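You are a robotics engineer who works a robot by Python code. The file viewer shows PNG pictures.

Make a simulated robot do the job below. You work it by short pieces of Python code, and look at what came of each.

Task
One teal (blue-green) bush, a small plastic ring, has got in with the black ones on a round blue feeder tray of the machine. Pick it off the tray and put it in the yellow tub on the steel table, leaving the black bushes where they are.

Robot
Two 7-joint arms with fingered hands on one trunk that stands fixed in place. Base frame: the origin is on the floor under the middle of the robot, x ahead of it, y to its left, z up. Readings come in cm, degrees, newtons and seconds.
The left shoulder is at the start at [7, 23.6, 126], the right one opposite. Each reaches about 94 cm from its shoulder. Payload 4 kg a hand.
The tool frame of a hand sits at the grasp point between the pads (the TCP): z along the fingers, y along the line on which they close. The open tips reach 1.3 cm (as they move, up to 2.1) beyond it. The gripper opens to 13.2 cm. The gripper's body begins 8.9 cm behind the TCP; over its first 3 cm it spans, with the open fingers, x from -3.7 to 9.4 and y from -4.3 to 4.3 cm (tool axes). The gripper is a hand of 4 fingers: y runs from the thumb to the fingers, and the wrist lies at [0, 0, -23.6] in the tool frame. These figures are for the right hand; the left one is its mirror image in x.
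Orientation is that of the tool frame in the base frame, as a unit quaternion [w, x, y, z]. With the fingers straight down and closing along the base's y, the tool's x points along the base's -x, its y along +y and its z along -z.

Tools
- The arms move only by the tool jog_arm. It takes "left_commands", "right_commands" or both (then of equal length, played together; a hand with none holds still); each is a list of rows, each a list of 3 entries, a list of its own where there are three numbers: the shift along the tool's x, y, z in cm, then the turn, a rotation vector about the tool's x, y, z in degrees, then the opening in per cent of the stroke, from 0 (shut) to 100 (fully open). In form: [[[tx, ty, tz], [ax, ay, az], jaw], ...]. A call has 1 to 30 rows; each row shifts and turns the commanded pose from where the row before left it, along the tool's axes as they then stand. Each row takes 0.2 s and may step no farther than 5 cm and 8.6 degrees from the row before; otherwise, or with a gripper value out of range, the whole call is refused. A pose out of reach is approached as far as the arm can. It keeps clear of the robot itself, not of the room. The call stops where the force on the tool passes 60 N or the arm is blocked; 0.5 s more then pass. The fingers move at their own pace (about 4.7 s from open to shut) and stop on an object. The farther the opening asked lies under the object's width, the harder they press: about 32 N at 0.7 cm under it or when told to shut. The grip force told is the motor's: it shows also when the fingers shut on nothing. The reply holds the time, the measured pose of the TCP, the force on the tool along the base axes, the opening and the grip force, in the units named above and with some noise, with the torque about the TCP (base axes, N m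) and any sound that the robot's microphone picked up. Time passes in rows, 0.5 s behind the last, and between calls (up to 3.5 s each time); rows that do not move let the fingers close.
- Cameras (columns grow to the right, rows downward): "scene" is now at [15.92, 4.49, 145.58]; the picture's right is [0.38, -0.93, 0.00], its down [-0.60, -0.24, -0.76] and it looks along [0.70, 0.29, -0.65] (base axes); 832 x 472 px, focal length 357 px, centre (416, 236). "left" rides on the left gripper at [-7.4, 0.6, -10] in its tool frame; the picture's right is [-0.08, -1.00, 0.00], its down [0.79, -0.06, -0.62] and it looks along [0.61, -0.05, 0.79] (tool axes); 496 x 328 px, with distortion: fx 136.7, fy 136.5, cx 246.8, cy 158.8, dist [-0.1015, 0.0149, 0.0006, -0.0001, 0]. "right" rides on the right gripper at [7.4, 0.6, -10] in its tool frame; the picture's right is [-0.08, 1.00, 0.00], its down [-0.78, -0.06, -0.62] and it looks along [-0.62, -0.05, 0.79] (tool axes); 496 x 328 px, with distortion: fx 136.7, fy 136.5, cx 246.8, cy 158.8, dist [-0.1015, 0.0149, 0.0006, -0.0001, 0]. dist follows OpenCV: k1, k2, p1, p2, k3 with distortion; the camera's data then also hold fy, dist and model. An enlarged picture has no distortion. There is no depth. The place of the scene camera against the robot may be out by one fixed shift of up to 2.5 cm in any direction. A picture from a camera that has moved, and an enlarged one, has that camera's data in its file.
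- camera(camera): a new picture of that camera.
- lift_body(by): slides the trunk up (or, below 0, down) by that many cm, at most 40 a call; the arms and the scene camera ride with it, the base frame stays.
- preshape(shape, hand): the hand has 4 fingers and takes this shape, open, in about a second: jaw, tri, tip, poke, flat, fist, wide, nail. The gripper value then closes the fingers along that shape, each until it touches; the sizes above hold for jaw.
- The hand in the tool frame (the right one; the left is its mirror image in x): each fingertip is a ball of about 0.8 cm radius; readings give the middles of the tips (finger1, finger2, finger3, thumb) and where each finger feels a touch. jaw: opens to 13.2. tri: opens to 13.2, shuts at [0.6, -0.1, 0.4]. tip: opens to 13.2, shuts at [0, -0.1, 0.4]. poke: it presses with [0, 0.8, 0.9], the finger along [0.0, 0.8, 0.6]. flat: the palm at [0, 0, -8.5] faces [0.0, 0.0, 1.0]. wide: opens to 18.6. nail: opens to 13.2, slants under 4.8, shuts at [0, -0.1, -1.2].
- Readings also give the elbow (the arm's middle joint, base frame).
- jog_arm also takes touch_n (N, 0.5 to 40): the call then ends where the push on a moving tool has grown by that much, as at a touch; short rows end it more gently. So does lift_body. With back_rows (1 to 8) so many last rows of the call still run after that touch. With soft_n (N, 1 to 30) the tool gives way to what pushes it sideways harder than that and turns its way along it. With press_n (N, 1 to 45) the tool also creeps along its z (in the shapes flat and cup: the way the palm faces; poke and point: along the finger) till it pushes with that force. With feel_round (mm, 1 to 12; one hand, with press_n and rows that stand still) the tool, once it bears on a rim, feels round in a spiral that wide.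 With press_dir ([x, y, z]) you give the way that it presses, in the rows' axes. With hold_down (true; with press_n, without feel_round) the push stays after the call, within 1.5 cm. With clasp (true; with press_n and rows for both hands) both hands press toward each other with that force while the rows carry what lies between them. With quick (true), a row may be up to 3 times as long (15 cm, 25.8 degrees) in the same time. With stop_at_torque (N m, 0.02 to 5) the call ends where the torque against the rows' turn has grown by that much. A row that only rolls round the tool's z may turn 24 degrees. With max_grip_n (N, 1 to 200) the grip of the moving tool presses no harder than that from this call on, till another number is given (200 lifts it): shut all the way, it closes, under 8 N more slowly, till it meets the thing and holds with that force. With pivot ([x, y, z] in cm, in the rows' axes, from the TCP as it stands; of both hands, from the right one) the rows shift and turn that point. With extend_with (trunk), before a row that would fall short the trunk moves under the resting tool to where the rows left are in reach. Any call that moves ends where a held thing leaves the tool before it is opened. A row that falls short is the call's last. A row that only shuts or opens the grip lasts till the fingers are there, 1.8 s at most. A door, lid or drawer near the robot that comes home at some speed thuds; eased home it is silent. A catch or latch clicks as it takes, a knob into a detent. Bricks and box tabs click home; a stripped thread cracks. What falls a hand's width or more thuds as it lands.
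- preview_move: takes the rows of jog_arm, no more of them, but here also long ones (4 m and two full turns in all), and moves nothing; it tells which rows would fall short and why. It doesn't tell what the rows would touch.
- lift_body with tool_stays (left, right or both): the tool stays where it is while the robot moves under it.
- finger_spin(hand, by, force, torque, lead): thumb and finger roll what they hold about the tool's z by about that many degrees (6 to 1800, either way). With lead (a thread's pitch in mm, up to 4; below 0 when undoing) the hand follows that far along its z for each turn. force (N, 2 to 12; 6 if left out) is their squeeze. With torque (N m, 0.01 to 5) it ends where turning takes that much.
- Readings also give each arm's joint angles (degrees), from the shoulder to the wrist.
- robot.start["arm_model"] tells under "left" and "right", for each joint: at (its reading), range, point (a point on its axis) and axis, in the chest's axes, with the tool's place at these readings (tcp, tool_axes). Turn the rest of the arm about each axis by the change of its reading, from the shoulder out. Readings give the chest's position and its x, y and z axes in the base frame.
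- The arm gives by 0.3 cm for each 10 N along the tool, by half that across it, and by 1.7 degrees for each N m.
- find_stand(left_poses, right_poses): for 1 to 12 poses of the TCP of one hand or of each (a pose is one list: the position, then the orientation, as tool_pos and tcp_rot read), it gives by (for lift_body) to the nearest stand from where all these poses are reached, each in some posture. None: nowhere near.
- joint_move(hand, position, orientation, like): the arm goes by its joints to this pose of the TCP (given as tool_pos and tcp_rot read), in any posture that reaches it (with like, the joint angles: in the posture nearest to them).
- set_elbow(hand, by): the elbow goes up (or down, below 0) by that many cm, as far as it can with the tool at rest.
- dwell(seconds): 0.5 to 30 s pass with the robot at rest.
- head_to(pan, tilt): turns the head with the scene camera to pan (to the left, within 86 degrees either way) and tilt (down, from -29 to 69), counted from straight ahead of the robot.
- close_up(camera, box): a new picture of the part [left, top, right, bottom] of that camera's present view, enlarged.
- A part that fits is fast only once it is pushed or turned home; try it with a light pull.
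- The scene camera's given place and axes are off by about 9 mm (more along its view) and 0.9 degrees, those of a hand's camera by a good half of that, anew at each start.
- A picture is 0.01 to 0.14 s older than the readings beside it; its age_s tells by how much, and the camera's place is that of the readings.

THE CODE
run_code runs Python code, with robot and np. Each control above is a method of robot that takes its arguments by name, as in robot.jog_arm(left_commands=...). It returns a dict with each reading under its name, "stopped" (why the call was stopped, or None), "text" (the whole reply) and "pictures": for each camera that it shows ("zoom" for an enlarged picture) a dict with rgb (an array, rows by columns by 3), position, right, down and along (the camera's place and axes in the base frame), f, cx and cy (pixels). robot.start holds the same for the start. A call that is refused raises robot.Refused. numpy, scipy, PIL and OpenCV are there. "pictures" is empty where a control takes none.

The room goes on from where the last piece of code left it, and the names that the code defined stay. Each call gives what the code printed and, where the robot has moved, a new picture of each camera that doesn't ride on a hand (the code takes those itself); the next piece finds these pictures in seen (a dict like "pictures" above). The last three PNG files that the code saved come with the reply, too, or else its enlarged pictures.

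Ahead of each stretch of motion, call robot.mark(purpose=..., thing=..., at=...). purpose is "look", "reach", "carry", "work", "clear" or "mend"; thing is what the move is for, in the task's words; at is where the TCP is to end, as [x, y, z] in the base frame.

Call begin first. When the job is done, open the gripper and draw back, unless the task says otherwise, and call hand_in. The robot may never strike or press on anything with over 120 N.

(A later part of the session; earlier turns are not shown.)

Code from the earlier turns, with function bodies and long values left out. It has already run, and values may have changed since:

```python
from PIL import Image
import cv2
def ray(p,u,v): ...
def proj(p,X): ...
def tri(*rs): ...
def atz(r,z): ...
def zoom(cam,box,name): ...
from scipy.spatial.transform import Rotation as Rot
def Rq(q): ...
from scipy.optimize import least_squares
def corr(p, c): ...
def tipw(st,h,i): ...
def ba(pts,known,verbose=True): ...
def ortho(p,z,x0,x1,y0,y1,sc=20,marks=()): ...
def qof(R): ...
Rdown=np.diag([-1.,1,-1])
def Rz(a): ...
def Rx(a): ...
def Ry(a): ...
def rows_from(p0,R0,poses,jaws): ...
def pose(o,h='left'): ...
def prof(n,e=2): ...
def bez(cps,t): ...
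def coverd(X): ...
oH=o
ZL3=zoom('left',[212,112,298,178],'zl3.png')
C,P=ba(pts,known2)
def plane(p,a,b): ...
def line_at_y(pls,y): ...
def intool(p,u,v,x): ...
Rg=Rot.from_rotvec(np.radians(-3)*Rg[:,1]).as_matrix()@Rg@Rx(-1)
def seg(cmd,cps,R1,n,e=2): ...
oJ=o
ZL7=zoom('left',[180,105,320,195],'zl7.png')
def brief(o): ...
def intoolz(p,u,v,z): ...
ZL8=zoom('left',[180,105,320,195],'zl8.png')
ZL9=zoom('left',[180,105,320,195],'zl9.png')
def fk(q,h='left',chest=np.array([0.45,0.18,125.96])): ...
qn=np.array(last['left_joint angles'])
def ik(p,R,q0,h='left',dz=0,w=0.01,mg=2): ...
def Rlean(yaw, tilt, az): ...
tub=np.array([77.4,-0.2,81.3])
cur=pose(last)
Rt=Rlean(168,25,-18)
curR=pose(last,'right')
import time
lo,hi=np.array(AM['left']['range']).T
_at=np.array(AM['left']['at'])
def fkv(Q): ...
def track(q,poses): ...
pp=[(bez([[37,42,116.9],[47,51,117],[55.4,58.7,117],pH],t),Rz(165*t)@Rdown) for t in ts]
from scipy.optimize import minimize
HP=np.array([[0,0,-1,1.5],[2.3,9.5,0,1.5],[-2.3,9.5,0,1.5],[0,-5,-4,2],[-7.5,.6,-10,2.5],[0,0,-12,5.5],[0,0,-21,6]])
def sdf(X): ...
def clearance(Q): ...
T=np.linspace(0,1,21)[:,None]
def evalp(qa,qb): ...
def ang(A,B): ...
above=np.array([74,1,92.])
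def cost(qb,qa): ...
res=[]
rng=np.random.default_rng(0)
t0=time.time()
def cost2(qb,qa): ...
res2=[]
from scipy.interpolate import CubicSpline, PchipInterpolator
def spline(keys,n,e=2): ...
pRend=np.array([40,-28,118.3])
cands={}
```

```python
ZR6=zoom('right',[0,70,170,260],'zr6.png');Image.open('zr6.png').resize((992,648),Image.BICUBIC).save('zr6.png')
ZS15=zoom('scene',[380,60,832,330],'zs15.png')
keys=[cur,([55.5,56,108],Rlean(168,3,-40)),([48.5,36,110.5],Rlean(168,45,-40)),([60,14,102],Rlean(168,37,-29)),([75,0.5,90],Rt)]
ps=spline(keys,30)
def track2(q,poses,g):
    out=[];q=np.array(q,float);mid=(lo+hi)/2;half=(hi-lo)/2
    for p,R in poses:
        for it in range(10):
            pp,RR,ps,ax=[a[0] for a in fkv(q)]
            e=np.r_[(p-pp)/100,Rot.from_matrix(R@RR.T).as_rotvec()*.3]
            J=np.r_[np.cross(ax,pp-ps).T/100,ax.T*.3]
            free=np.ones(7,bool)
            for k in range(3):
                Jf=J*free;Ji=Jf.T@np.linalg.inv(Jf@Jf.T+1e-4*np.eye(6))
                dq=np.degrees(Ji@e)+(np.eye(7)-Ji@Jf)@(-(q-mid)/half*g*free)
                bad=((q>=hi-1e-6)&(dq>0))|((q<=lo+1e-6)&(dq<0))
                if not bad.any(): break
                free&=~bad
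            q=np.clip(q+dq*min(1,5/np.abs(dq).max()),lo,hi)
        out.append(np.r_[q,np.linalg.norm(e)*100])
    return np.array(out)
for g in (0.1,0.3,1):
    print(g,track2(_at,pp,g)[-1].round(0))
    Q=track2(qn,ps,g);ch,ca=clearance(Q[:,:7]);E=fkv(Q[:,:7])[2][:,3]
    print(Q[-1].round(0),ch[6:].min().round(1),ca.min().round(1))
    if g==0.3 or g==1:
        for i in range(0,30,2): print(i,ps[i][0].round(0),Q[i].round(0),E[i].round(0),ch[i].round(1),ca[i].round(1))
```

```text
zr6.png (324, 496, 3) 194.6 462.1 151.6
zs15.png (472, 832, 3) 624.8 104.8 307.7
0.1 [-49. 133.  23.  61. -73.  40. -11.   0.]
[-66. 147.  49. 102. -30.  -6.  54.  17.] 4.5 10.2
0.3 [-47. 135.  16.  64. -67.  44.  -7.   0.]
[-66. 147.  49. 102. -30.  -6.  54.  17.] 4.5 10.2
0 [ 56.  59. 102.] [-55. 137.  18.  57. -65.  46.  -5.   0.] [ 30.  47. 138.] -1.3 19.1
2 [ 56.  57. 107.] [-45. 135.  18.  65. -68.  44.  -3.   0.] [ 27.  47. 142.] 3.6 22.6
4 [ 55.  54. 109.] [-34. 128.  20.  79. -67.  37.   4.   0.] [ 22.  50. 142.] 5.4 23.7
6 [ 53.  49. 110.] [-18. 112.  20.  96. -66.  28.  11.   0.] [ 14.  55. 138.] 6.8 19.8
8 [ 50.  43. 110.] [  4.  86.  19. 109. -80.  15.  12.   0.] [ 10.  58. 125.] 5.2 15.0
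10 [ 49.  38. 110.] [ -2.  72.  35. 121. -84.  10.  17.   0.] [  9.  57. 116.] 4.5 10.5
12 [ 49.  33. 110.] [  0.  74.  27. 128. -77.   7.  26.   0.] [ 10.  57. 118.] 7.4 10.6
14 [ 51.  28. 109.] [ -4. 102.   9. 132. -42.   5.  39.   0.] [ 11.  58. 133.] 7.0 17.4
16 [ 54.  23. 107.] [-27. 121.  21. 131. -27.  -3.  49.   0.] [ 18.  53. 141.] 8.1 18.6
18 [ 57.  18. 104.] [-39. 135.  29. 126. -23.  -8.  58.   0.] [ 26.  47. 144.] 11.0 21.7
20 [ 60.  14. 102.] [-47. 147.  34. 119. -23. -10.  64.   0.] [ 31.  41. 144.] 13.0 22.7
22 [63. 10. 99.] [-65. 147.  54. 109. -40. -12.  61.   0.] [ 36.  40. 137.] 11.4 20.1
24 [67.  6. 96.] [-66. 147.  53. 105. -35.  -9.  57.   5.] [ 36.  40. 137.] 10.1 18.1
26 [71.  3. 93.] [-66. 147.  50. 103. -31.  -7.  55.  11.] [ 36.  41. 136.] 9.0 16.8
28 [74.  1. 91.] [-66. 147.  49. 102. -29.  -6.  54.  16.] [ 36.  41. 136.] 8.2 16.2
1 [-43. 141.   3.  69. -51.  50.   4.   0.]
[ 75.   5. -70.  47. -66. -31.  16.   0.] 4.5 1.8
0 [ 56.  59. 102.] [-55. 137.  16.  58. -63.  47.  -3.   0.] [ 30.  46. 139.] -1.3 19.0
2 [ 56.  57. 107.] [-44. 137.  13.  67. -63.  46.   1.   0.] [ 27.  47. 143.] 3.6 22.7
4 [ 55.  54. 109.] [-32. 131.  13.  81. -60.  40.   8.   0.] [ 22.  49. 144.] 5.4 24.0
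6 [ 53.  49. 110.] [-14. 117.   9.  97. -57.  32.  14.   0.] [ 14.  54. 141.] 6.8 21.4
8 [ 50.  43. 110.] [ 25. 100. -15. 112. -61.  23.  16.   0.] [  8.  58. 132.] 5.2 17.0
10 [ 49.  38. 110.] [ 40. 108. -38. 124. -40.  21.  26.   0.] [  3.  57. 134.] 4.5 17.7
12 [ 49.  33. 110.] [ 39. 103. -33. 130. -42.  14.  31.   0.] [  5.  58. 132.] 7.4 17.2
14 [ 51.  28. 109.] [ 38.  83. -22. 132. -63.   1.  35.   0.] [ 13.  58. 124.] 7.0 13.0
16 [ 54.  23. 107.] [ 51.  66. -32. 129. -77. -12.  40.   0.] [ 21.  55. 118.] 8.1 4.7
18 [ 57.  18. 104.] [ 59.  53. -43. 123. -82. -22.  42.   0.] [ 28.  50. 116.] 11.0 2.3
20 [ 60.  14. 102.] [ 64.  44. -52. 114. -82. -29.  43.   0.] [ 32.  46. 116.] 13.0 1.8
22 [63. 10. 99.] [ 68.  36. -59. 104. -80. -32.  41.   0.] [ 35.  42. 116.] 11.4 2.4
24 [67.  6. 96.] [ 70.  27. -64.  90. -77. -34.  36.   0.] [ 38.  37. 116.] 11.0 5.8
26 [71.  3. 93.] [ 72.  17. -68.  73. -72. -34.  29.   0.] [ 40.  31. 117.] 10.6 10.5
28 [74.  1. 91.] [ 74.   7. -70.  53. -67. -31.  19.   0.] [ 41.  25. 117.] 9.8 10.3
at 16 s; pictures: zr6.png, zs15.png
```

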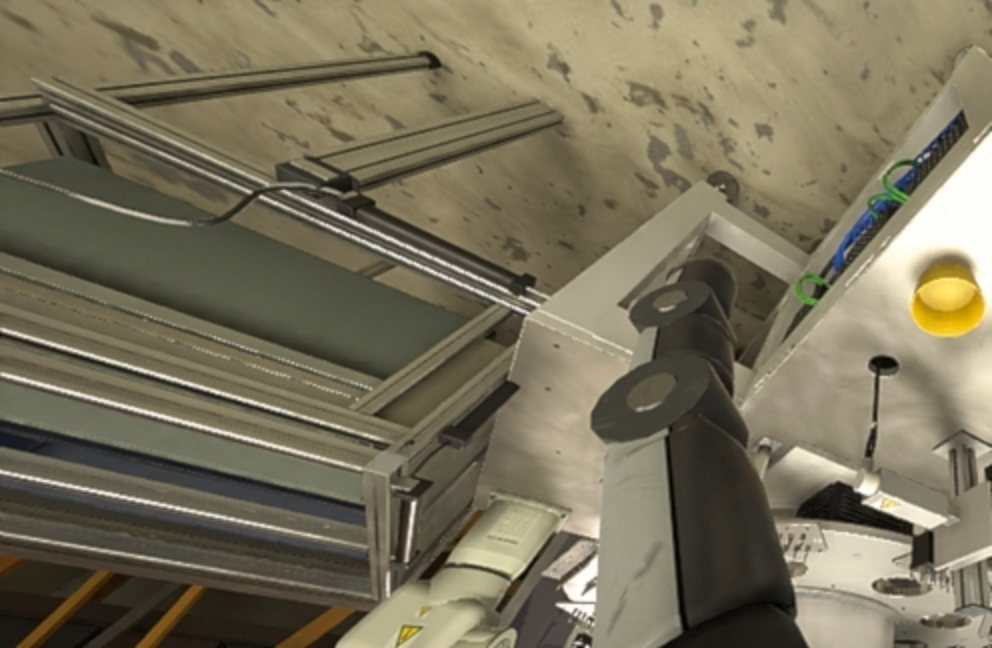

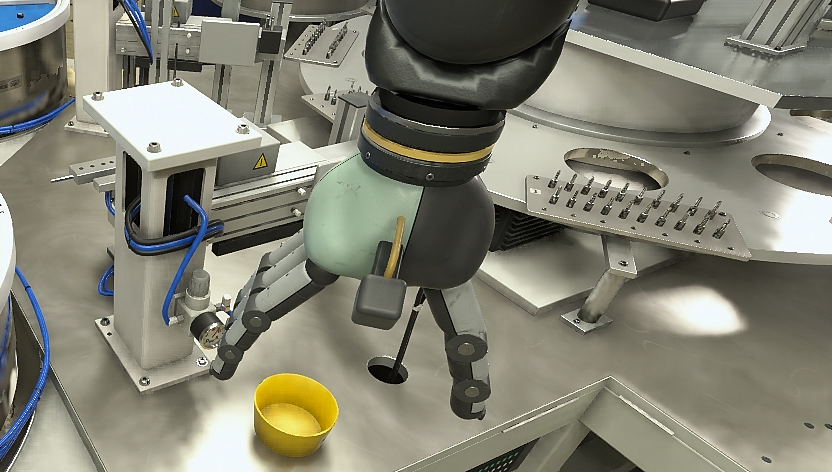

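```python
def nullsweep(q,p,R):
    out=[]
    for sg in (1,-1):
        qq=q.copy();prev=None
        for k in range(120):
            pp_,RR,ps_,ax=[a[0] for a in fkv(qq)]
            e=np.r_[(p-pp_)/100,Rot.from_matrix(R@RR.T).as_rotvec()*.3]
            J=np.r_[np.cross(ax,pp_-ps_).T/100,ax.T*.3]
            n=np.linalg.svd(J)[2][-1]
            n=n*sg if prev is None else n*np.sign(n@prev)
            prev=n
            qq=qq+n*3+np.degrees(np.linalg.pinv(J)@e)
            if (qq<lo).any() or (qq>hi).any(): break
            out.append(qq.copy())
    return np.array(out+[q])
pRend=np.array([44,-20,118.3])
opts={}
for name,keys in {
 'a':[cur,([55.5,56,109],Rlean(168,3,-40)),([48,37,113],Rlean(168,45,-40)),([59,15,114],Rlean(168,36,-29)),([71,3,106],Rlean(168,27,-20)),([75.5,0.3,90],Rt)],
 'b':[cur,([55.5,56,109],Rlean(168,3,-40)),([48,37,112],Rlean(168,50,-40)),([59,15,113],Rlean(168,38,-29)),([71,3,105],Rlean(168,27,-20)),([75.5,0.3,90],Rt)],
 'c':[cur,([55.5,56,109],Rlean(168,3,-40)),([46,37,112.5],Rlean(168,45,-40)),([58,16,112],Rlean(168,37,-29)),([71,3,104],Rlean(168,27,-20)),([75.5,0.3,90],Rt)],
 'd':[cur,([55.5,56,109],Rlean(168,3,-40)),([46,36,112.5],Rlean(168,50,-40)),([58,16,112],Rlean(168,38,-29)),([71,3,104],Rlean(168,27,-20)),([75.5,0.3,90],Rt)],
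 'e':[cur,([55.5,56,109],Rlean(168,3,-40)),([48,36,112.5],Rlean(168,41,-40)),([58,16,112],Rlean(168,36,-29)),([71,3,104],Rlean(168,27,-20)),([75.5,0.3,90],Rt)],
 }.items():
    ps=spline(keys,30)
    rowsL=rows_from(*cur,ps,[0]*30)
    pr=seg(curR,[pRend],Rdown,14)+[(pRend,Rdown)]*16
    rowsR=rows_from(*curR,pr,[100]*30)
    t=robot.preview_move(left_commands=rowsL,right_commands=rowsR)['text'].split('\n')[0]
    Qb=track2(np.array([75,5,-70,47,-66,-31,16.]),ps[::-1][:21],0.3)[::-1]
    w=[clearance(nullsweep(q[:7],*p))[1].min() for q,p in zip(Qb,ps[9:])]
    hc=[(sdf(p+HP[:,:3]@R.T)-HP[:,3]).min() for p,R in ps]
    print(name,t[:100],'| step',round(max(np.linalg.norm(r[0]) for r in rowsL),1),round(max(np.linalg.norm(r[1]) for r in rowsL),1),'\n  worst elbow',np.round(w,0),'\n  hand',np.round(hc,0))
    opts[name]=(ps,rowsL,rowsR)
```

```text
a every row is in reach | step 3.7 8.3 
  worst elbow [13. 13. 14.  9.  8.  9. 11. 13. 15. 15. 16. 17. 18. 19. 19. 16. 13.  8.
  8.  8.  8.] 
  hand [-1.  1.  4.  6.  7.  7.  8.  7.  7.  6.  7.  9. 11. 12. 13. 15. 16. 14.
 13. 12. 11. 11. 11. 11. 10. 10. 10. 10. 10.  9.]
b every row is in reach | step 3.8 8.5 
  worst elbow [12. 11. 12. 12. 16.  5.  6.  9. 11. 13. 14. 15. 16. 17. 18. 16. 13.  8.
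  8.  8.  8.] 
  hand [-1.  1.  5.  6.  7.  7.  7.  6.  5.  4.  5.  6.  9. 10. 11. 13. 15. 15.
 14. 12. 11. 11. 11. 11. 10. 10. 10. 10. 10.  9.]
c every row is in reach | step 3.6 8.1 
  worst elbow [13. 12. 13. 15.  8.  8.  8. 10. 12. 13. 13. 14. 15. 16. 17. 16. 13.  8.
  8.  8.  8.] 
  hand [-1.  1.  4.  6.  7.  7.  7.  7.  6.  6.  6.  8. 10. 11. 12. 13. 15. 15.
 14. 12. 11. 11. 11. 11. 11. 10. 10. 10. 10.  9.]
d every row is in reach | step 3.7 8.4 
  worst elbow [13. 12. 12. 12. 14.  5.  6.  8. 11. 12. 13. 14. 15. 16. 17. 16. 13.  8.
  8.  8.  8.] 
  hand [-1.  1.  5.  6.  7.  7.  7.  7.  6.  5.  5.  7.  9. 10. 11. 12. 14. 16.
 14. 12. 11. 11. 11. 11. 11. 10. 10. 10. 10.  9.]
e left hand would fall short: row 21, 22, 23, 24, 25, 26, 27, 28, 29 (row 21: joint 1, 2 at its end (1 | step 3.6 7.6 
  worst elbow [14. 15. 16.  9.  9.  9. 10. 12. 13. 13. 14. 15. 16. 17. 18. 15. 12.  8.
  8.  8.  8.] 
  hand [-1.  1.  4.  6.  7.  8.  8.  8.  7.  7.  8. 10. 10. 11. 12. 14. 15. 15.
 13. 12. 11. 11. 11. 11. 10. 10. 10. 10. 10.  9.]
at 16 s; pictures: scene
```

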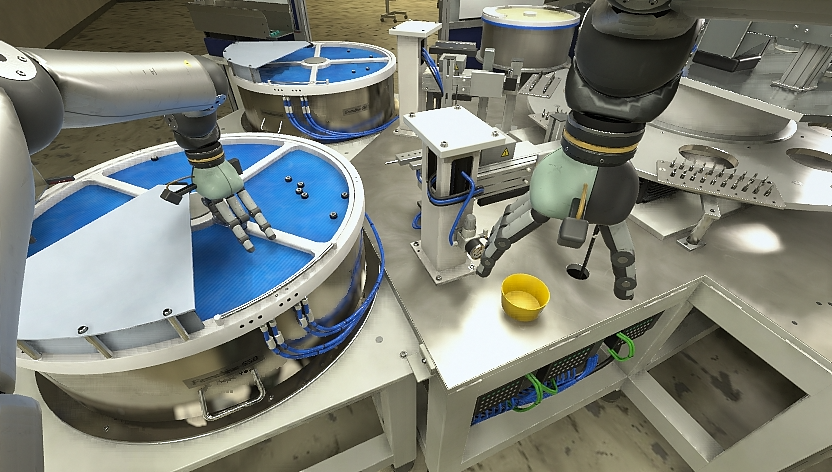

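```python
ps,rowsL,rowsR=opts['c']
robot.mark(purpose='carry',thing='teal bush',at=[77.4,-0.2,81.3])
o=robot.jog_arm(left_commands=rowsL,right_commands=rowsR);print(o['text']);last=o;oT=o
L5=robot.camera(camera='left')['pictures']['left'];Image.fromarray(L5['rgb']).resize((992,656)).save('l.png')
ZL11=zoom('left',[160,50,340,190],'zl11.png');Image.open('zl11.png').resize((992,648),Image.BICUBIC).save('zl11.png')
ZS16=zoom('scene',[420,200,640,350],'zs16.png')
```

```text
t: 17.7
left_tool_pos: [55.65, 56.06, 108.39]
left_tcp_rot: [0.014, 0.994, -0.106, 0.015]
left_wrist_force: [-0.4, 0.3, 0.8]
left_wrist_torque: [-0.03, 0.0, 0.03]
left_width: 0.0
left_grip_force: 2.4
left_shape: nail
left_fingertips: [[-2.28, 10.17, -1.15], [-0.02, 0.48, -1.02], [2.25, 10.24, -1.23], [-0.01, -0.98, -1.22]]
left_joint angles: [-38.3, 137.9, 9.3, 71.9, -59.5, 46.9, 4.9]
left_elbow: [25.51, 46.65, 144.46]
right_tool_pos: [47.66, -4.65, 118.27]
right_tcp_rot: [-0.002, 0.0, 1.0, -0.002]
right_wrist_force: [0.5, 0.3, -0.4]
right_wrist_torque: [0.01, 0.02, -0.01]
right_width: 13.21
right_grip_force: 0.0
right_shape: jaw
right_fingertips: [[2.32, 7.38, 0.48], [0.05, 7.43, 0.59], [-2.3, 7.38, 0.57], [-0.01, -7.45, 0.36]]
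right_joint angles: [138.0, 15.2, -111.1, 99.9, -75.4, 44.0, 81.6]
right_elbow: [30.77, -29.65, 150.75]
left joints allow a turn about the tool's z of: [190.0, -180.0]
right joints allow a turn about the tool's z of: [90.0, -270.0]
trunk travel left (down, up): [-73.9, 20.1]
chest position: [0.64, 0.31, 125.95]
chest axes: [[1.0, 0.0, -0.0043], [0.0, 1.0, -0.0021], [0.0043, 0.0021, 1.0]]
head pan, tilt: [22.1, 40.3]
stopped in row 4 (left hand): the held thing left the tool; the commanded pose is now the measured one
zl11.png (324, 496, 3) 283.9 239.7 255.7
zs16.png (472, 832, 3) 1124.6 57.3 113.3
at 18 s; pictures: scene, l.png, zl11.png, zs16.png
```

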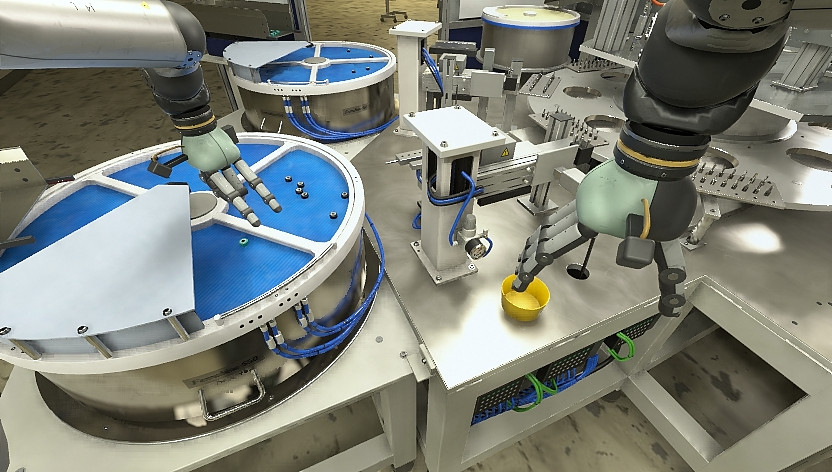

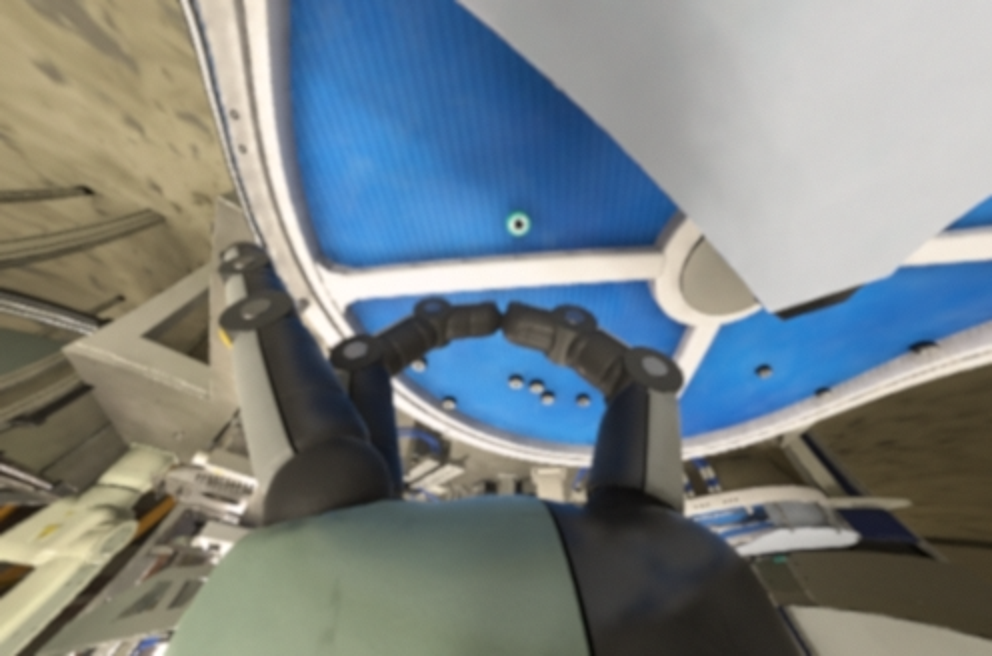

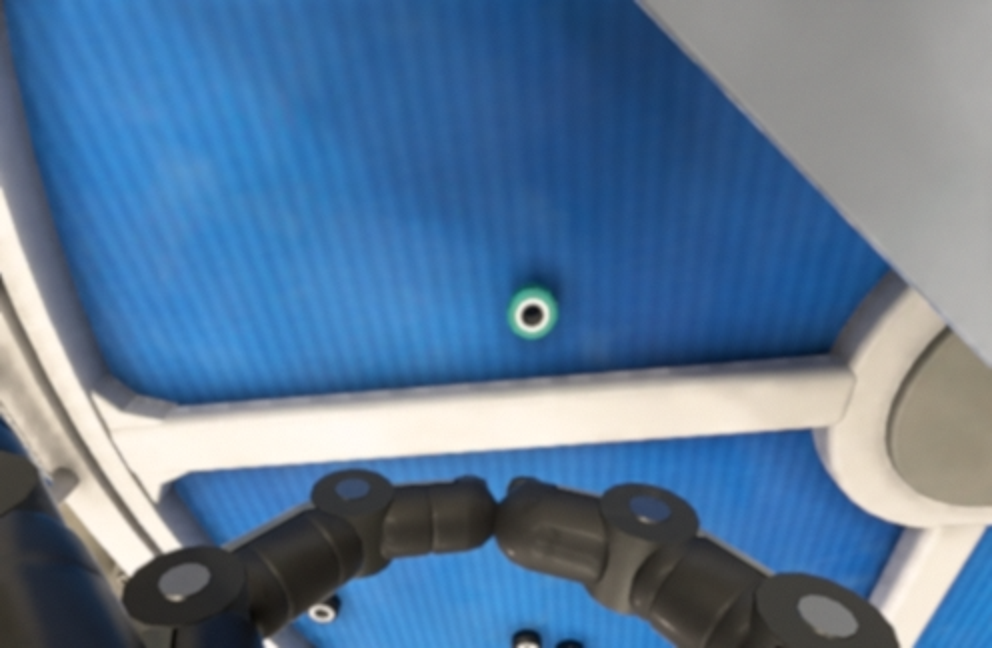

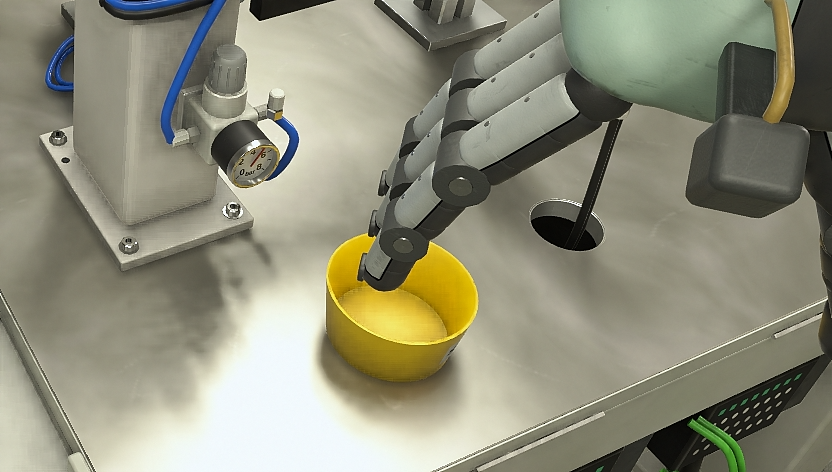

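```python
ZS17=zoom('scene',[214,222,274,260],'zs17.png')
ZL12=zoom('left',[229,92,289,135],'zl12.png');Image.open('zl12.png').resize((992,648),Image.BICUBIC).save('zl12.png')
ZL13=zoom('left',[205,130,300,190],'zl13.png');Image.open('zl13.png').resize((992,648),Image.BICUBIC).save('zl13.png')
```

```text
zs17.png (472, 832, 3) 4439.3 2552.4 173.9
zl12.png (324, 496, 3) 976.8 157.1 495.3
zl13.png (324, 496, 3) 701.2 217.2 155.9
at 18 s; pictures: zs17.png, zl12.png, zl13.png
```

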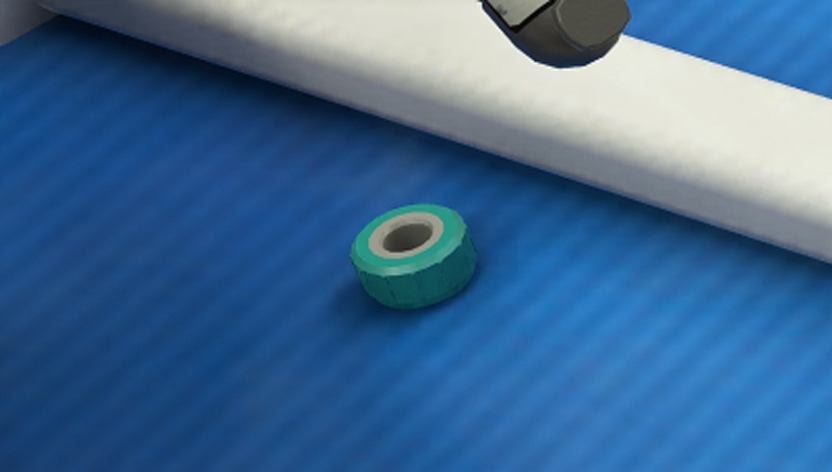

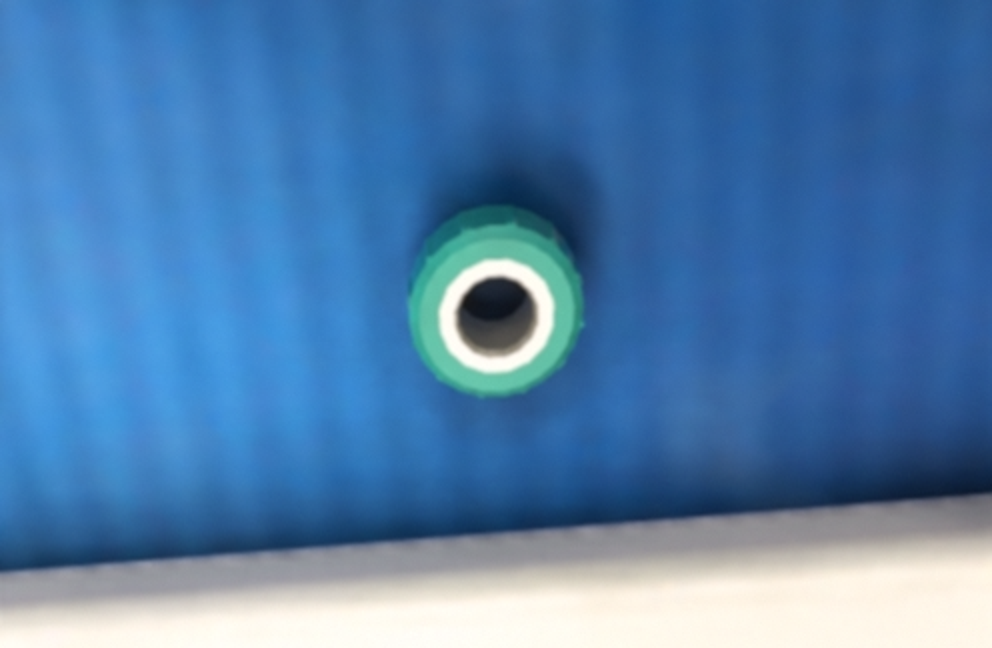

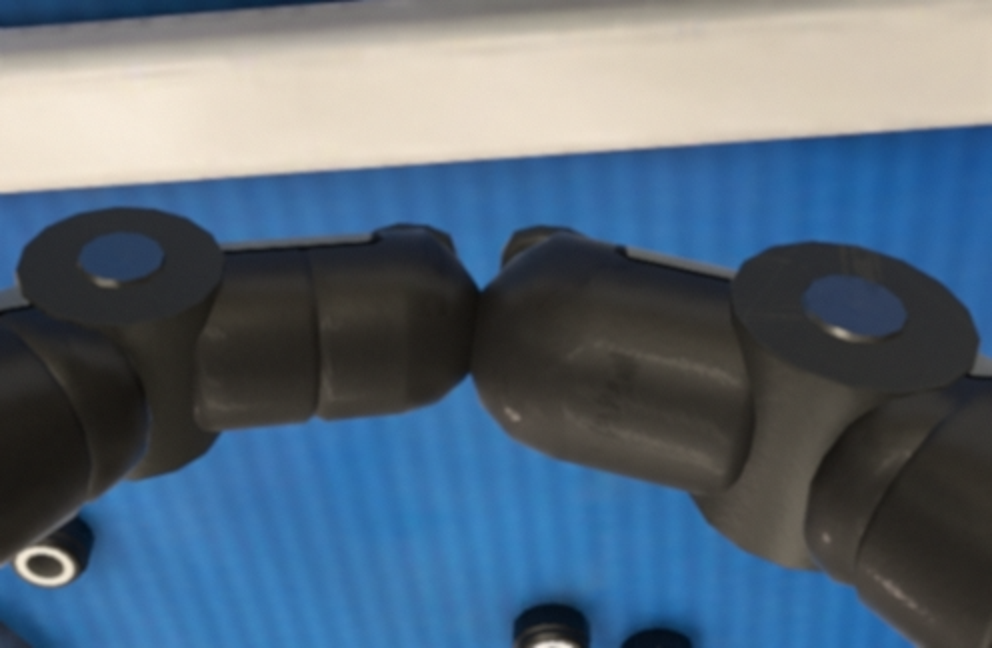

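```python
l12=corr(ZL12,C['l']);s17=corr(ZS17,C['s'])
print(tri(ray(l12,497/2,316/2),ray(s17,407,236)),atz(ray(l12,497/2,316/2),98.7),atz(ray(s17,407,236),98.7))
b2=atz(ray(l12,497/2,316/2),98.7)
Rg2=Rz(168)@Rdown
robot.mark(purpose='mend',thing='teal bush',at=[float(b2[0]),float(b2[1]),98.7])
o=robot.preshape(shape='tip',hand='left');brief(o)
cur=pose(o)
p1=np.array([b2[0]-0.05,b2[1]-0.1,101.2])
n=19
poses=seg(cur,[p1+[0,0,4],p1],Rg2,n)
jaws=np.linspace(100,18,n+1)[1:]
o=robot.jog_arm(left_commands=rows_from(*cur,poses,jaws));brief(o);last=o;cmd=poses[-1]
ZL14=zoom('left',[190,100,310,180],'zl14.png');Image.open('zl14.png').resize((992,648),Image.BICUBIC).save('zl14.png')
ZS18=zoom('scene',[170,180,310,270],'zs18.png')
```

```text
(array([55.37, 57.32, 98.69]), [0.05, 0.05]) [55.42 57.31 98.7 ] [55.31 57.31 98.7 ]
t: 18.6
left_tool_pos: [55.47, 55.99, 108.48]
left_tcp_rot: [0.014, 0.994, -0.106, 0.016]
left_wrist_force: [0.2, -0.1, 0.0]
left_wrist_torque: [0.01, -0.01, -0.03]
left_width: 13.21
left_grip_force: 0.1
left_shape: tip
left_fingertips: [[-2.28, 10.17, -1.15], [0.02, 7.28, 0.62], [2.25, 10.24, -1.23], [0.01, -7.0, 0.51]]
left_joint angles: [-38.2, 137.9, 9.3, 72.0, -59.5, 46.9, 4.9]

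t: 22.9
left_tool_pos: [55.41, 57.21, 101.15]
left_tcp_rot: [0.0, 0.994, -0.105, -0.002]
left_wrist_force: [-0.3, 0.2, 0.1]
left_wrist_torque: [0.01, -0.01, 0.03]
left_width: 2.73
left_grip_force: 3.4
left_shape: tip
left_fingertips: [[-2.28, 10.17, -1.15], [0.02, 1.95, 0.43], [2.24, 9.82, -0.94], [0.0, -2.25, 0.26]]
left_joint angles: [-46.3, 135.5, 10.8, 72.2, -54.3, 41.1, 7.7]

zl14.png (324, 496, 3) 532.3 234.3 239.5
zs18.png (472, 832, 3) 1874.4 1339.0 293.7
at 23 s; pictures: scene, zl14.png, zs18.png
```

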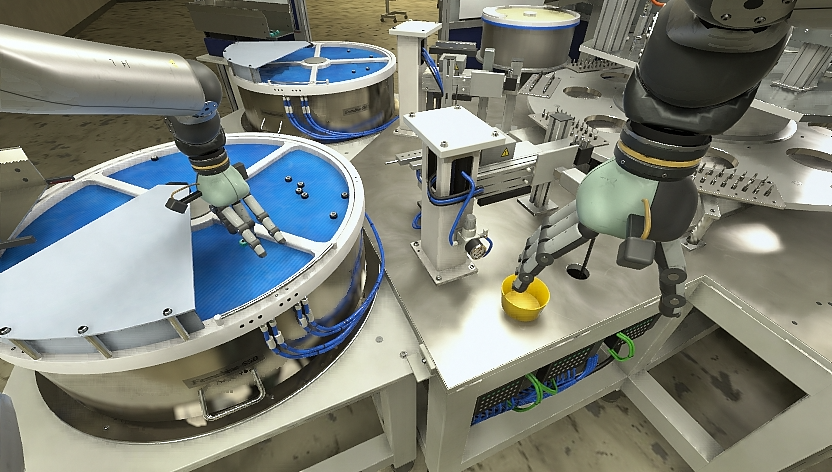

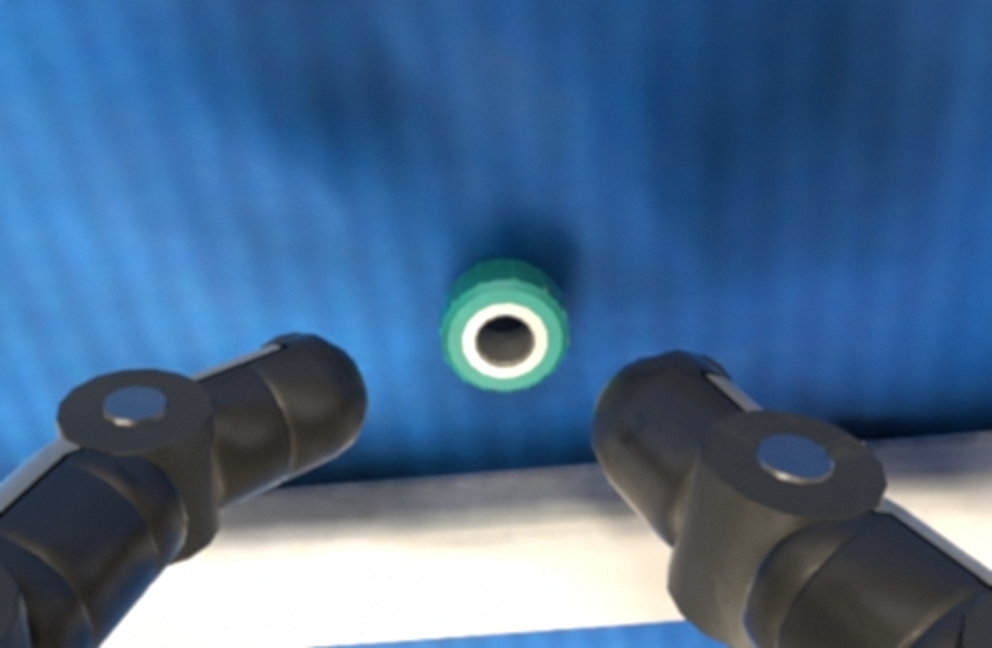

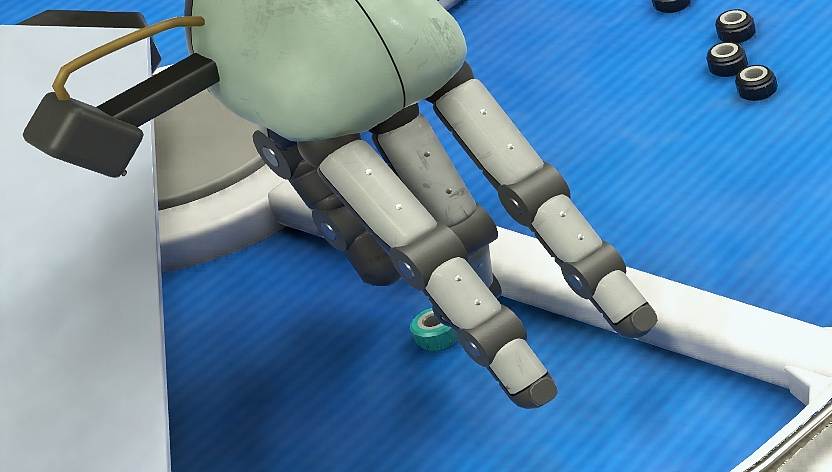

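```python
l14=corr(ZL14,C['l']);pT,RT=pose(last)
l14b=dict(l14);l14b['position']=l14['position']-np.array([0,0,0.33])
print('bush',atz(ray(l14b,505/2,341/2),98.37),intoolz(l14b,505/2,341/2,pT[2]-98.37))
print('tips',intoolz(l14b,313/2,393/2,.43),intoolz(l14b,660/2,422/2,.26))
print('knuckles',intool(l14b,135/2,405/2,-1.05),intool(l14b,795/2,456/2,-1.25))
im=cv2.resize(np.ascontiguousarray(ZL14['rgb']),(1488,972),interpolation=cv2.INTER_CUBIC)
for i,r in((1,.72),(3,.85)):
    X=tipw(last,'left',i);uv=proj(l14b,X)*3;rr=r*l14b['f']/np.linalg.norm(X-l14b['position'])*3
    cv2.circle(im,tuple(int(x) for x in uv),int(rr),(255,0,0),1)
Image.fromarray(im).save('ov.png')
print(robot.camera(camera='left')['text'])
```

```text
bush [55.5  57.17 98.37] [0.11 0.02 2.78]
tips [-0.39  2.38  0.43] [-0.42 -1.66  0.26]
knuckles [-1.05  4.   -0.99] [-1.25 -2.6  -1.43]
taken
at 23 s; pictures: ov.png
```

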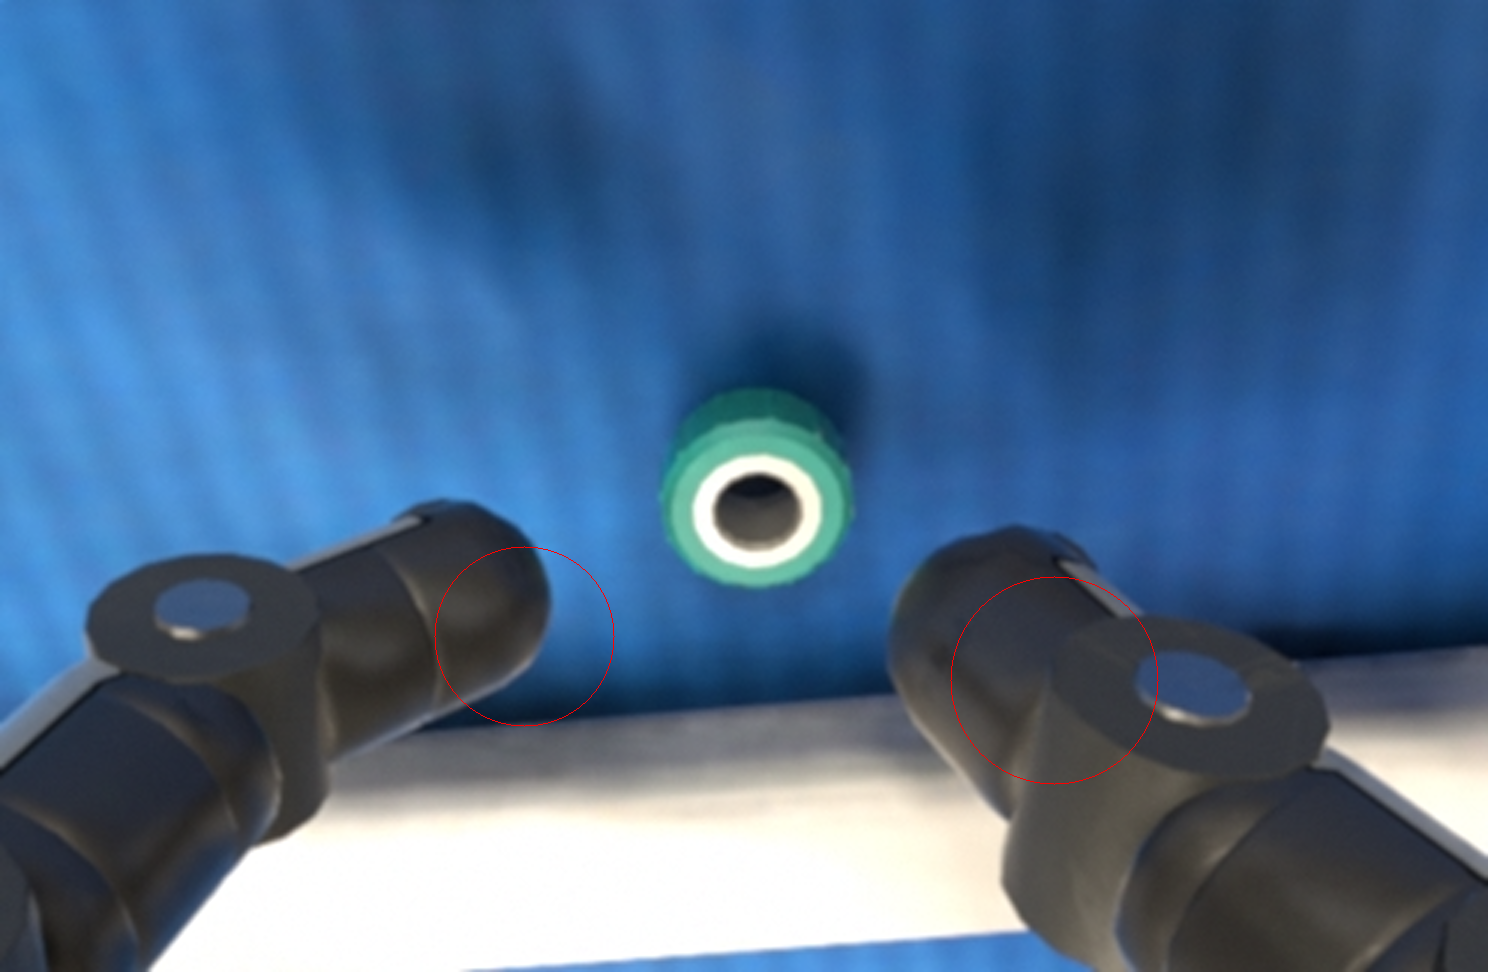

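```python
print('cam in tool',RT.T@(ZL14['position']-pT), RT.T@ZL14['along'])
pT2,RT2=pose(oH);print(RT2.T@(ZL3['position']-pT2),RT2.T@ZL3['along'])
pT2,RT2=pose(oJ);print(RT2.T@(ZL7['position']-pT2),RT2.T@ZL7['along'])
A=np.array([ZL14['right'],ZL14['down'],ZL14['along']]).T
print('shift in tool',RT.T@A@C['l'][:3])
oP=last
ZL15=zoom('left',[90,100,200,215],'zl15.png');Image.open('zl15.png').resize((992,648),Image.BICUBIC).save('zl15.png')
ZL16=zoom('left',[260,125,390,225],'zl16.png');Image.open('zl16.png').resize((992,648),Image.BICUBIC).save('zl16.png')
ZS19=zoom('scene',[195,198,295,262],'zs19.png')
print(ZL14['position'],ZL15['position'],ZL16['position'])
```

```text
cam in tool [-7.31950714  0.77220146 -9.86062473] [ 0.61537375 -0.047593    0.78673728]
[ -7.47408022   0.42636429 -10.07889569] [ 0.61553683 -0.04651442  0.78680775]
[ -7.37074327   0.63355391 -10.04410539] [ 0.61453662 -0.0466237   0.78753442]
shift in tool [ 0.06859207  0.42235088 -0.39100063]
zl15.png (324, 496, 3) 329.4 526.2 166.4
zl16.png (324, 496, 3) 386.5 -4.2 108.8
zs19.png (472, 832, 3) 2635.8 1677.1 280.2
[ 48.13  57.98 111.04] [ 48.13  57.98 111.04] [ 48.13  57.98 111.04]
at 23 s; pictures: zl15.png, zl16.png, zs19.png
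```

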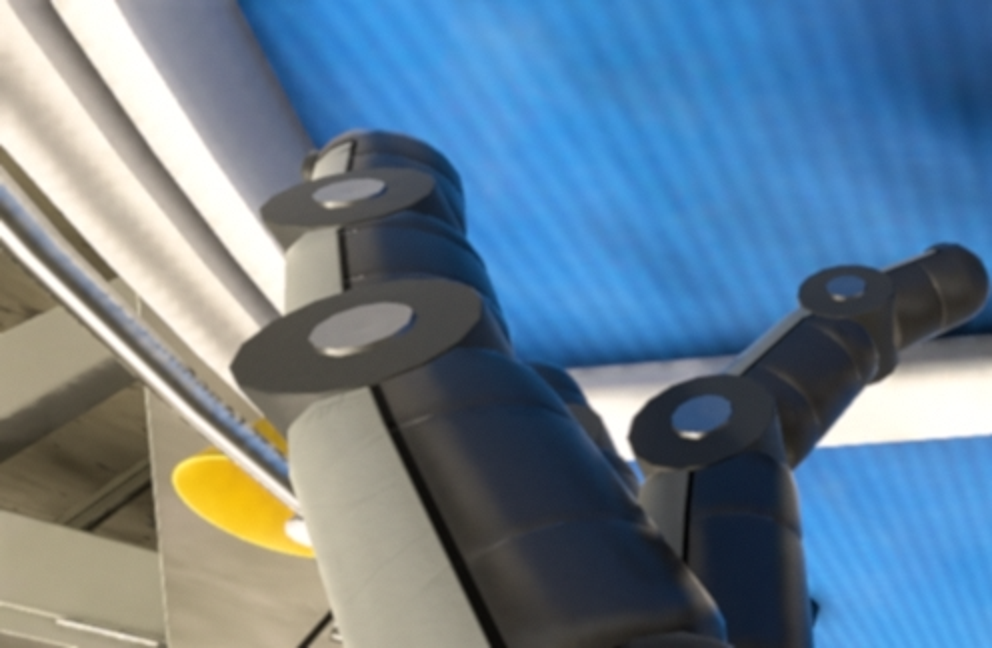

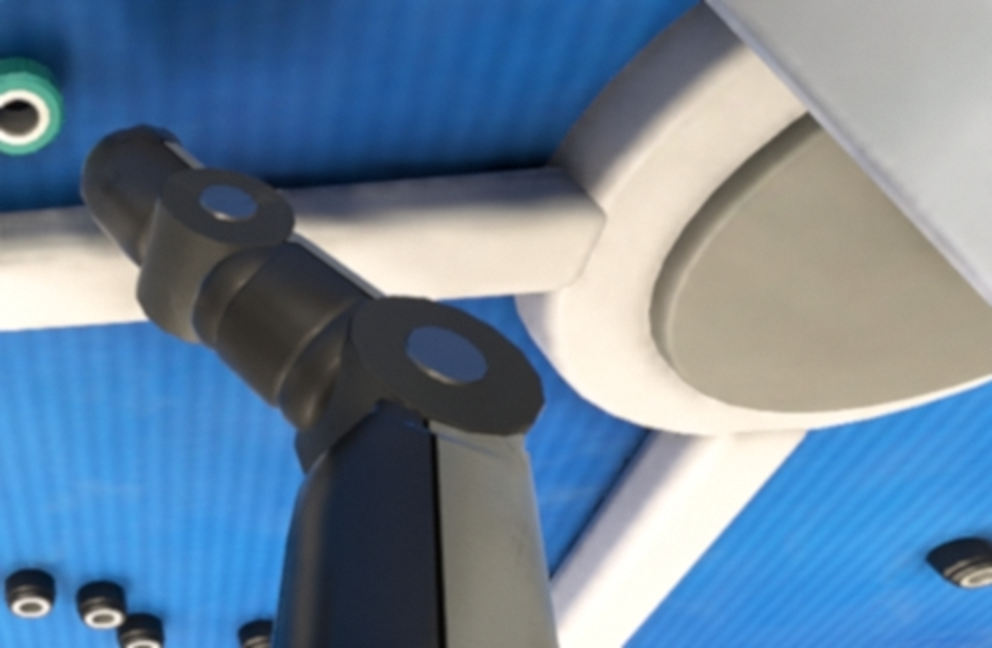

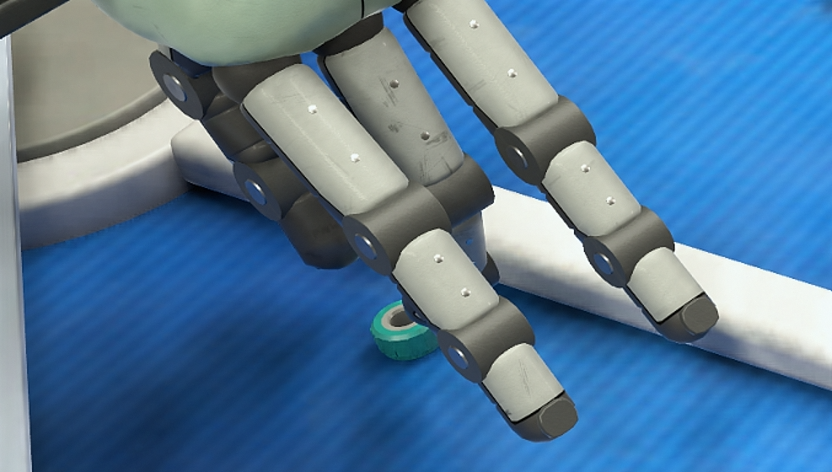

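```python
Ac=np.mean([pose(o_)[1].T@np.array([p['right'],p['down'],p['along']]).T for o_,p in ((oP,ZL14),(oH,ZL3),(oJ,ZL7),(oT,ZL13))],0)
Ac=Rot.from_matrix(Ac).as_matrix()@Rot.from_rotvec(np.radians(C['l'][3:])).as_matrix()
def toolcam(p,sh):
    q=dict(p);q['position']=np.array([-7.4,.6,-10])+sh;q['right'],q['down'],q['along']=Ac.T;return q
obs=[(ZL3,[0,2.23,-1.1],176,461),(ZL3,[0,-2.51,-1.16],702,500),(ZL7,[0,2.23,-1.1],303,389),(ZL7,[0,-2.51,-1.16],675,417),
(ZL13,[0,.48,-1.02],391,322),(ZL13,[0,-.98,-1.22],578,346),(ZL14,[0,1.95,.43],310,395),(ZL14,[0,-2.25,.26],660,423)]
f=lambda sh:np.r_[np.concatenate([(proj(toolcam(p,sh),X)-[u/2,v/2])/p['f']*12/0.07 for p,X,u,v in obs]),(sh-[0.07,0.4,-0.1])/0.2]
s_=least_squares(f,np.zeros(3));SH=s_.x;print(SH,(s_.fun[:-3]*.07).round(2))
tc=toolcam(ZL14,SH)
for z in (2.6,2.75,2.9):
    print(z,atz(ray(tc,505/2,341/2),z),np.linalg.norm(atz(ray(tc,441/2,335/2),z+.1)-atz(ray(tc,569/2,335/2),z+.1)))
print('first try, before lift',atz(ray(toolcam(ZL8,SH),503/2,412/2),-1.0),'lifted',atz(ray(toolcam(ZL9,SH),500.5/2,410/2),-1.0))
```

```text
[ 0.21766511  0.14794286 -0.23019489] [-0.02 -0.01  0.03 -0.03 -0.01 -0.02  0.04 -0.04 -0.01 -0.03 -0.1  -0.02
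  0.06  0.08  0.04  0.11]
2.6 [ 0.25 -0.43  2.6 ] 1.7854971296532516
2.75 [ 0.33 -0.44  2.75] 1.7962739212046697
2.9 [ 0.42 -0.46  2.9 ] 1.8253766734567418
first try, before lift [ 0.27 -0.31 -1.  ] lifted [ 0.24 -0.28 -1.  ]
at 23 s; pictures: none, as the robot has not moved
```

```python
Rg3=Rg2@Rx(-2)
p2=cmd[0]+Rg2@np.array([0.22,-0.30,0]);p2[2]=98.85
poses=seg(cmd,[p2+[0,0,1.0],p2],Rg3,5,1)
o=robot.jog_arm(left_commands=rows_from(*cmd,poses,[18]*5),touch_n=3);cmd=poses[-1];brief(o);last=o
if o['stopped'] is None:
    o=robot.jog_arm(left_commands=[[[0,0,0],[0,0,0],18]]*4,press_n=2);brief(o);last=o
ZL17=zoom('left',[205,120,295,180],'zl17.png');Image.open('zl17.png').resize((992,648),Image.BICUBIC).save('zl17.png')
ZS20=zoom('scene',[195,203,295,267],'zs20.png')
```

```text
t: 24.8
left_tool_pos: [55.71, 57.44, 99.05]
left_tcp_rot: [0.017, 0.994, -0.106, -0.001]
left_wrist_force: [0.1, 0.6, 2.3]
left_wrist_torque: [0.05, -0.01, 0.02]
left_width: 2.37
left_grip_force: 0.2
left_shape: tip
left_fingertips: [[-2.28, 10.17, -1.15], [0.02, 2.02, 0.53], [2.35, 9.82, -0.75], [-0.01, -2.04, 0.43]]
left_touch: [-, -, -, [-0.03, -2.42, 1.53]]
left_joint angles: [-50.3, 135.1, 11.7, 69.2, -51.9, 42.9, 7.6]
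stopped in row 5 (left hand): the force on the tool changed by as much as was asked; the commanded pose now lies on the row's line, as far along as the tool got

zl17.png (324, 496, 3) 723.1 230.3 210.2
zs20.png (472, 832, 3) 2635.8 1677.1 243.4
at 25 s; pictures: scene, zl17.png, zs20.png
```

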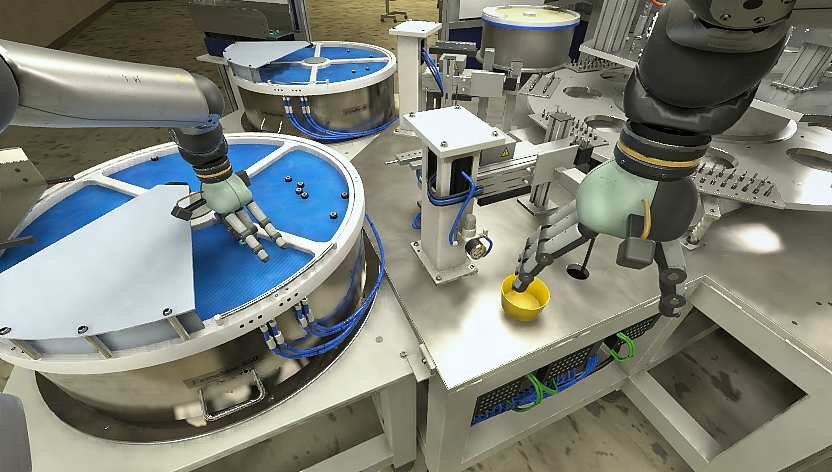

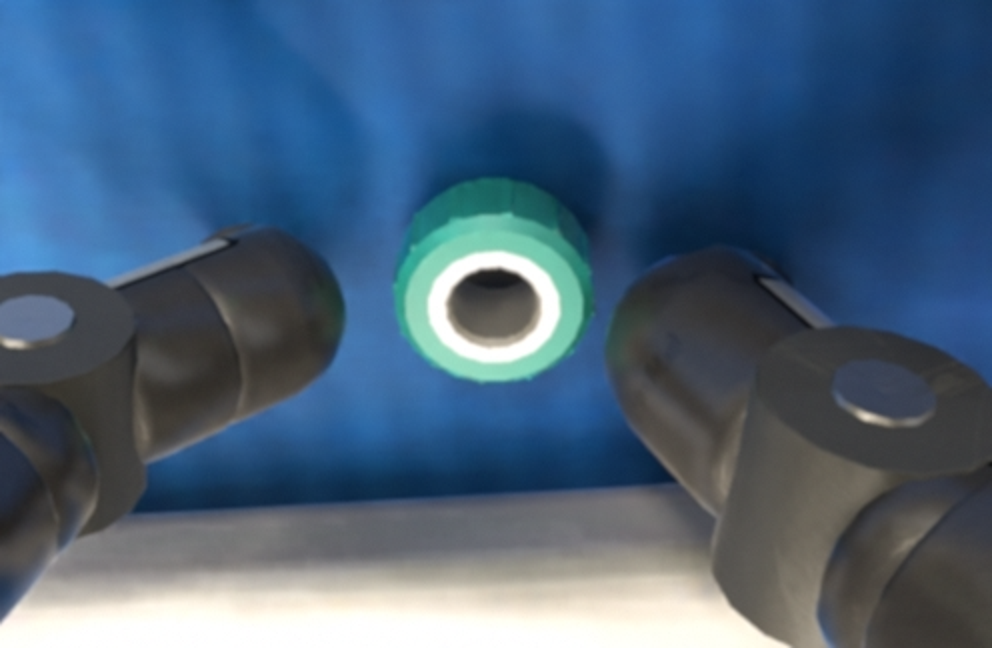

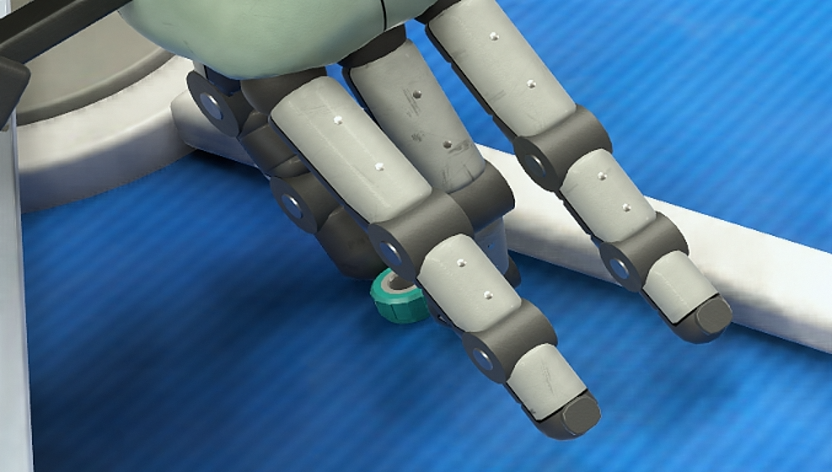

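```python
tc=toolcam(ZL17,SH)
for z in (.5,.6,.7): print(z,atz(ray(tc,493/2,306/2),z),np.linalg.norm(atz(ray(tc,394/2,298/2),z+.1)-atz(ray(tc,594/2,298/2),z+.1)))
print('tips',atz(ray(tc,262/2,311/2),.53),atz(ray(tc,706/2,350/2),.43))
o=robot.jog_arm(left_commands=[[[-0.08,-0.04,0],[1.4,0,0],18]]*2+[[[0,0,0],[0,0,0],18]]*2,pivot=[0,-2.4,1.5],press_n=2);brief(o);last=o
ZL18=zoom('left',[205,120,295,180],'zl18.png');Image.open('zl18.png').resize((992,648),Image.BICUBIC).save('zl18.png')
ZS21=zoom('scene',[195,203,295,267],'zs21.png')
```

```text
0.5 [-0.22 -0.16  0.5 ] 1.7755280904564703
0.6 [-0.16 -0.17  0.6 ] 1.795466513193716
0.7 [-0.09 -0.18  0.7 ] 1.8054362353736009
tips [0.01 1.87 0.53] [ 0.05 -2.11  0.43]
t: 26.1
left_tool_pos: [55.56, 57.4, 99.04]
left_tcp_rot: [-0.009, 0.995, -0.101, 0.002]
left_wrist_force: [-0.2, 0.2, 1.5]
left_mean force: [-0.4, 0.19, 1.19]
left_wrist_torque: [-0.03, 0.02, -0.01]
left_width: 2.39
left_grip_force: 0.1
left_shape: tip
left_fingertips: [[-2.28, 10.17, -1.15], [0.02, 2.02, 0.53], [2.3, 9.87, -0.86], [-0.04, -2.2, 0.33]]
left_touch: [-, [-0.13, 1.86, 1.36], -, -]
left_joint angles: [-48.8, 134.8, 11.8, 72.4, -52.3, 38.4, 9.5]

zl18.png (324, 496, 3) 723.1 230.3 210.2
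zs21.png (472, 832, 3) 2635.8 1677.1 243.4
at 26 s; pictures: scene, zl18.png, zs21.png
```

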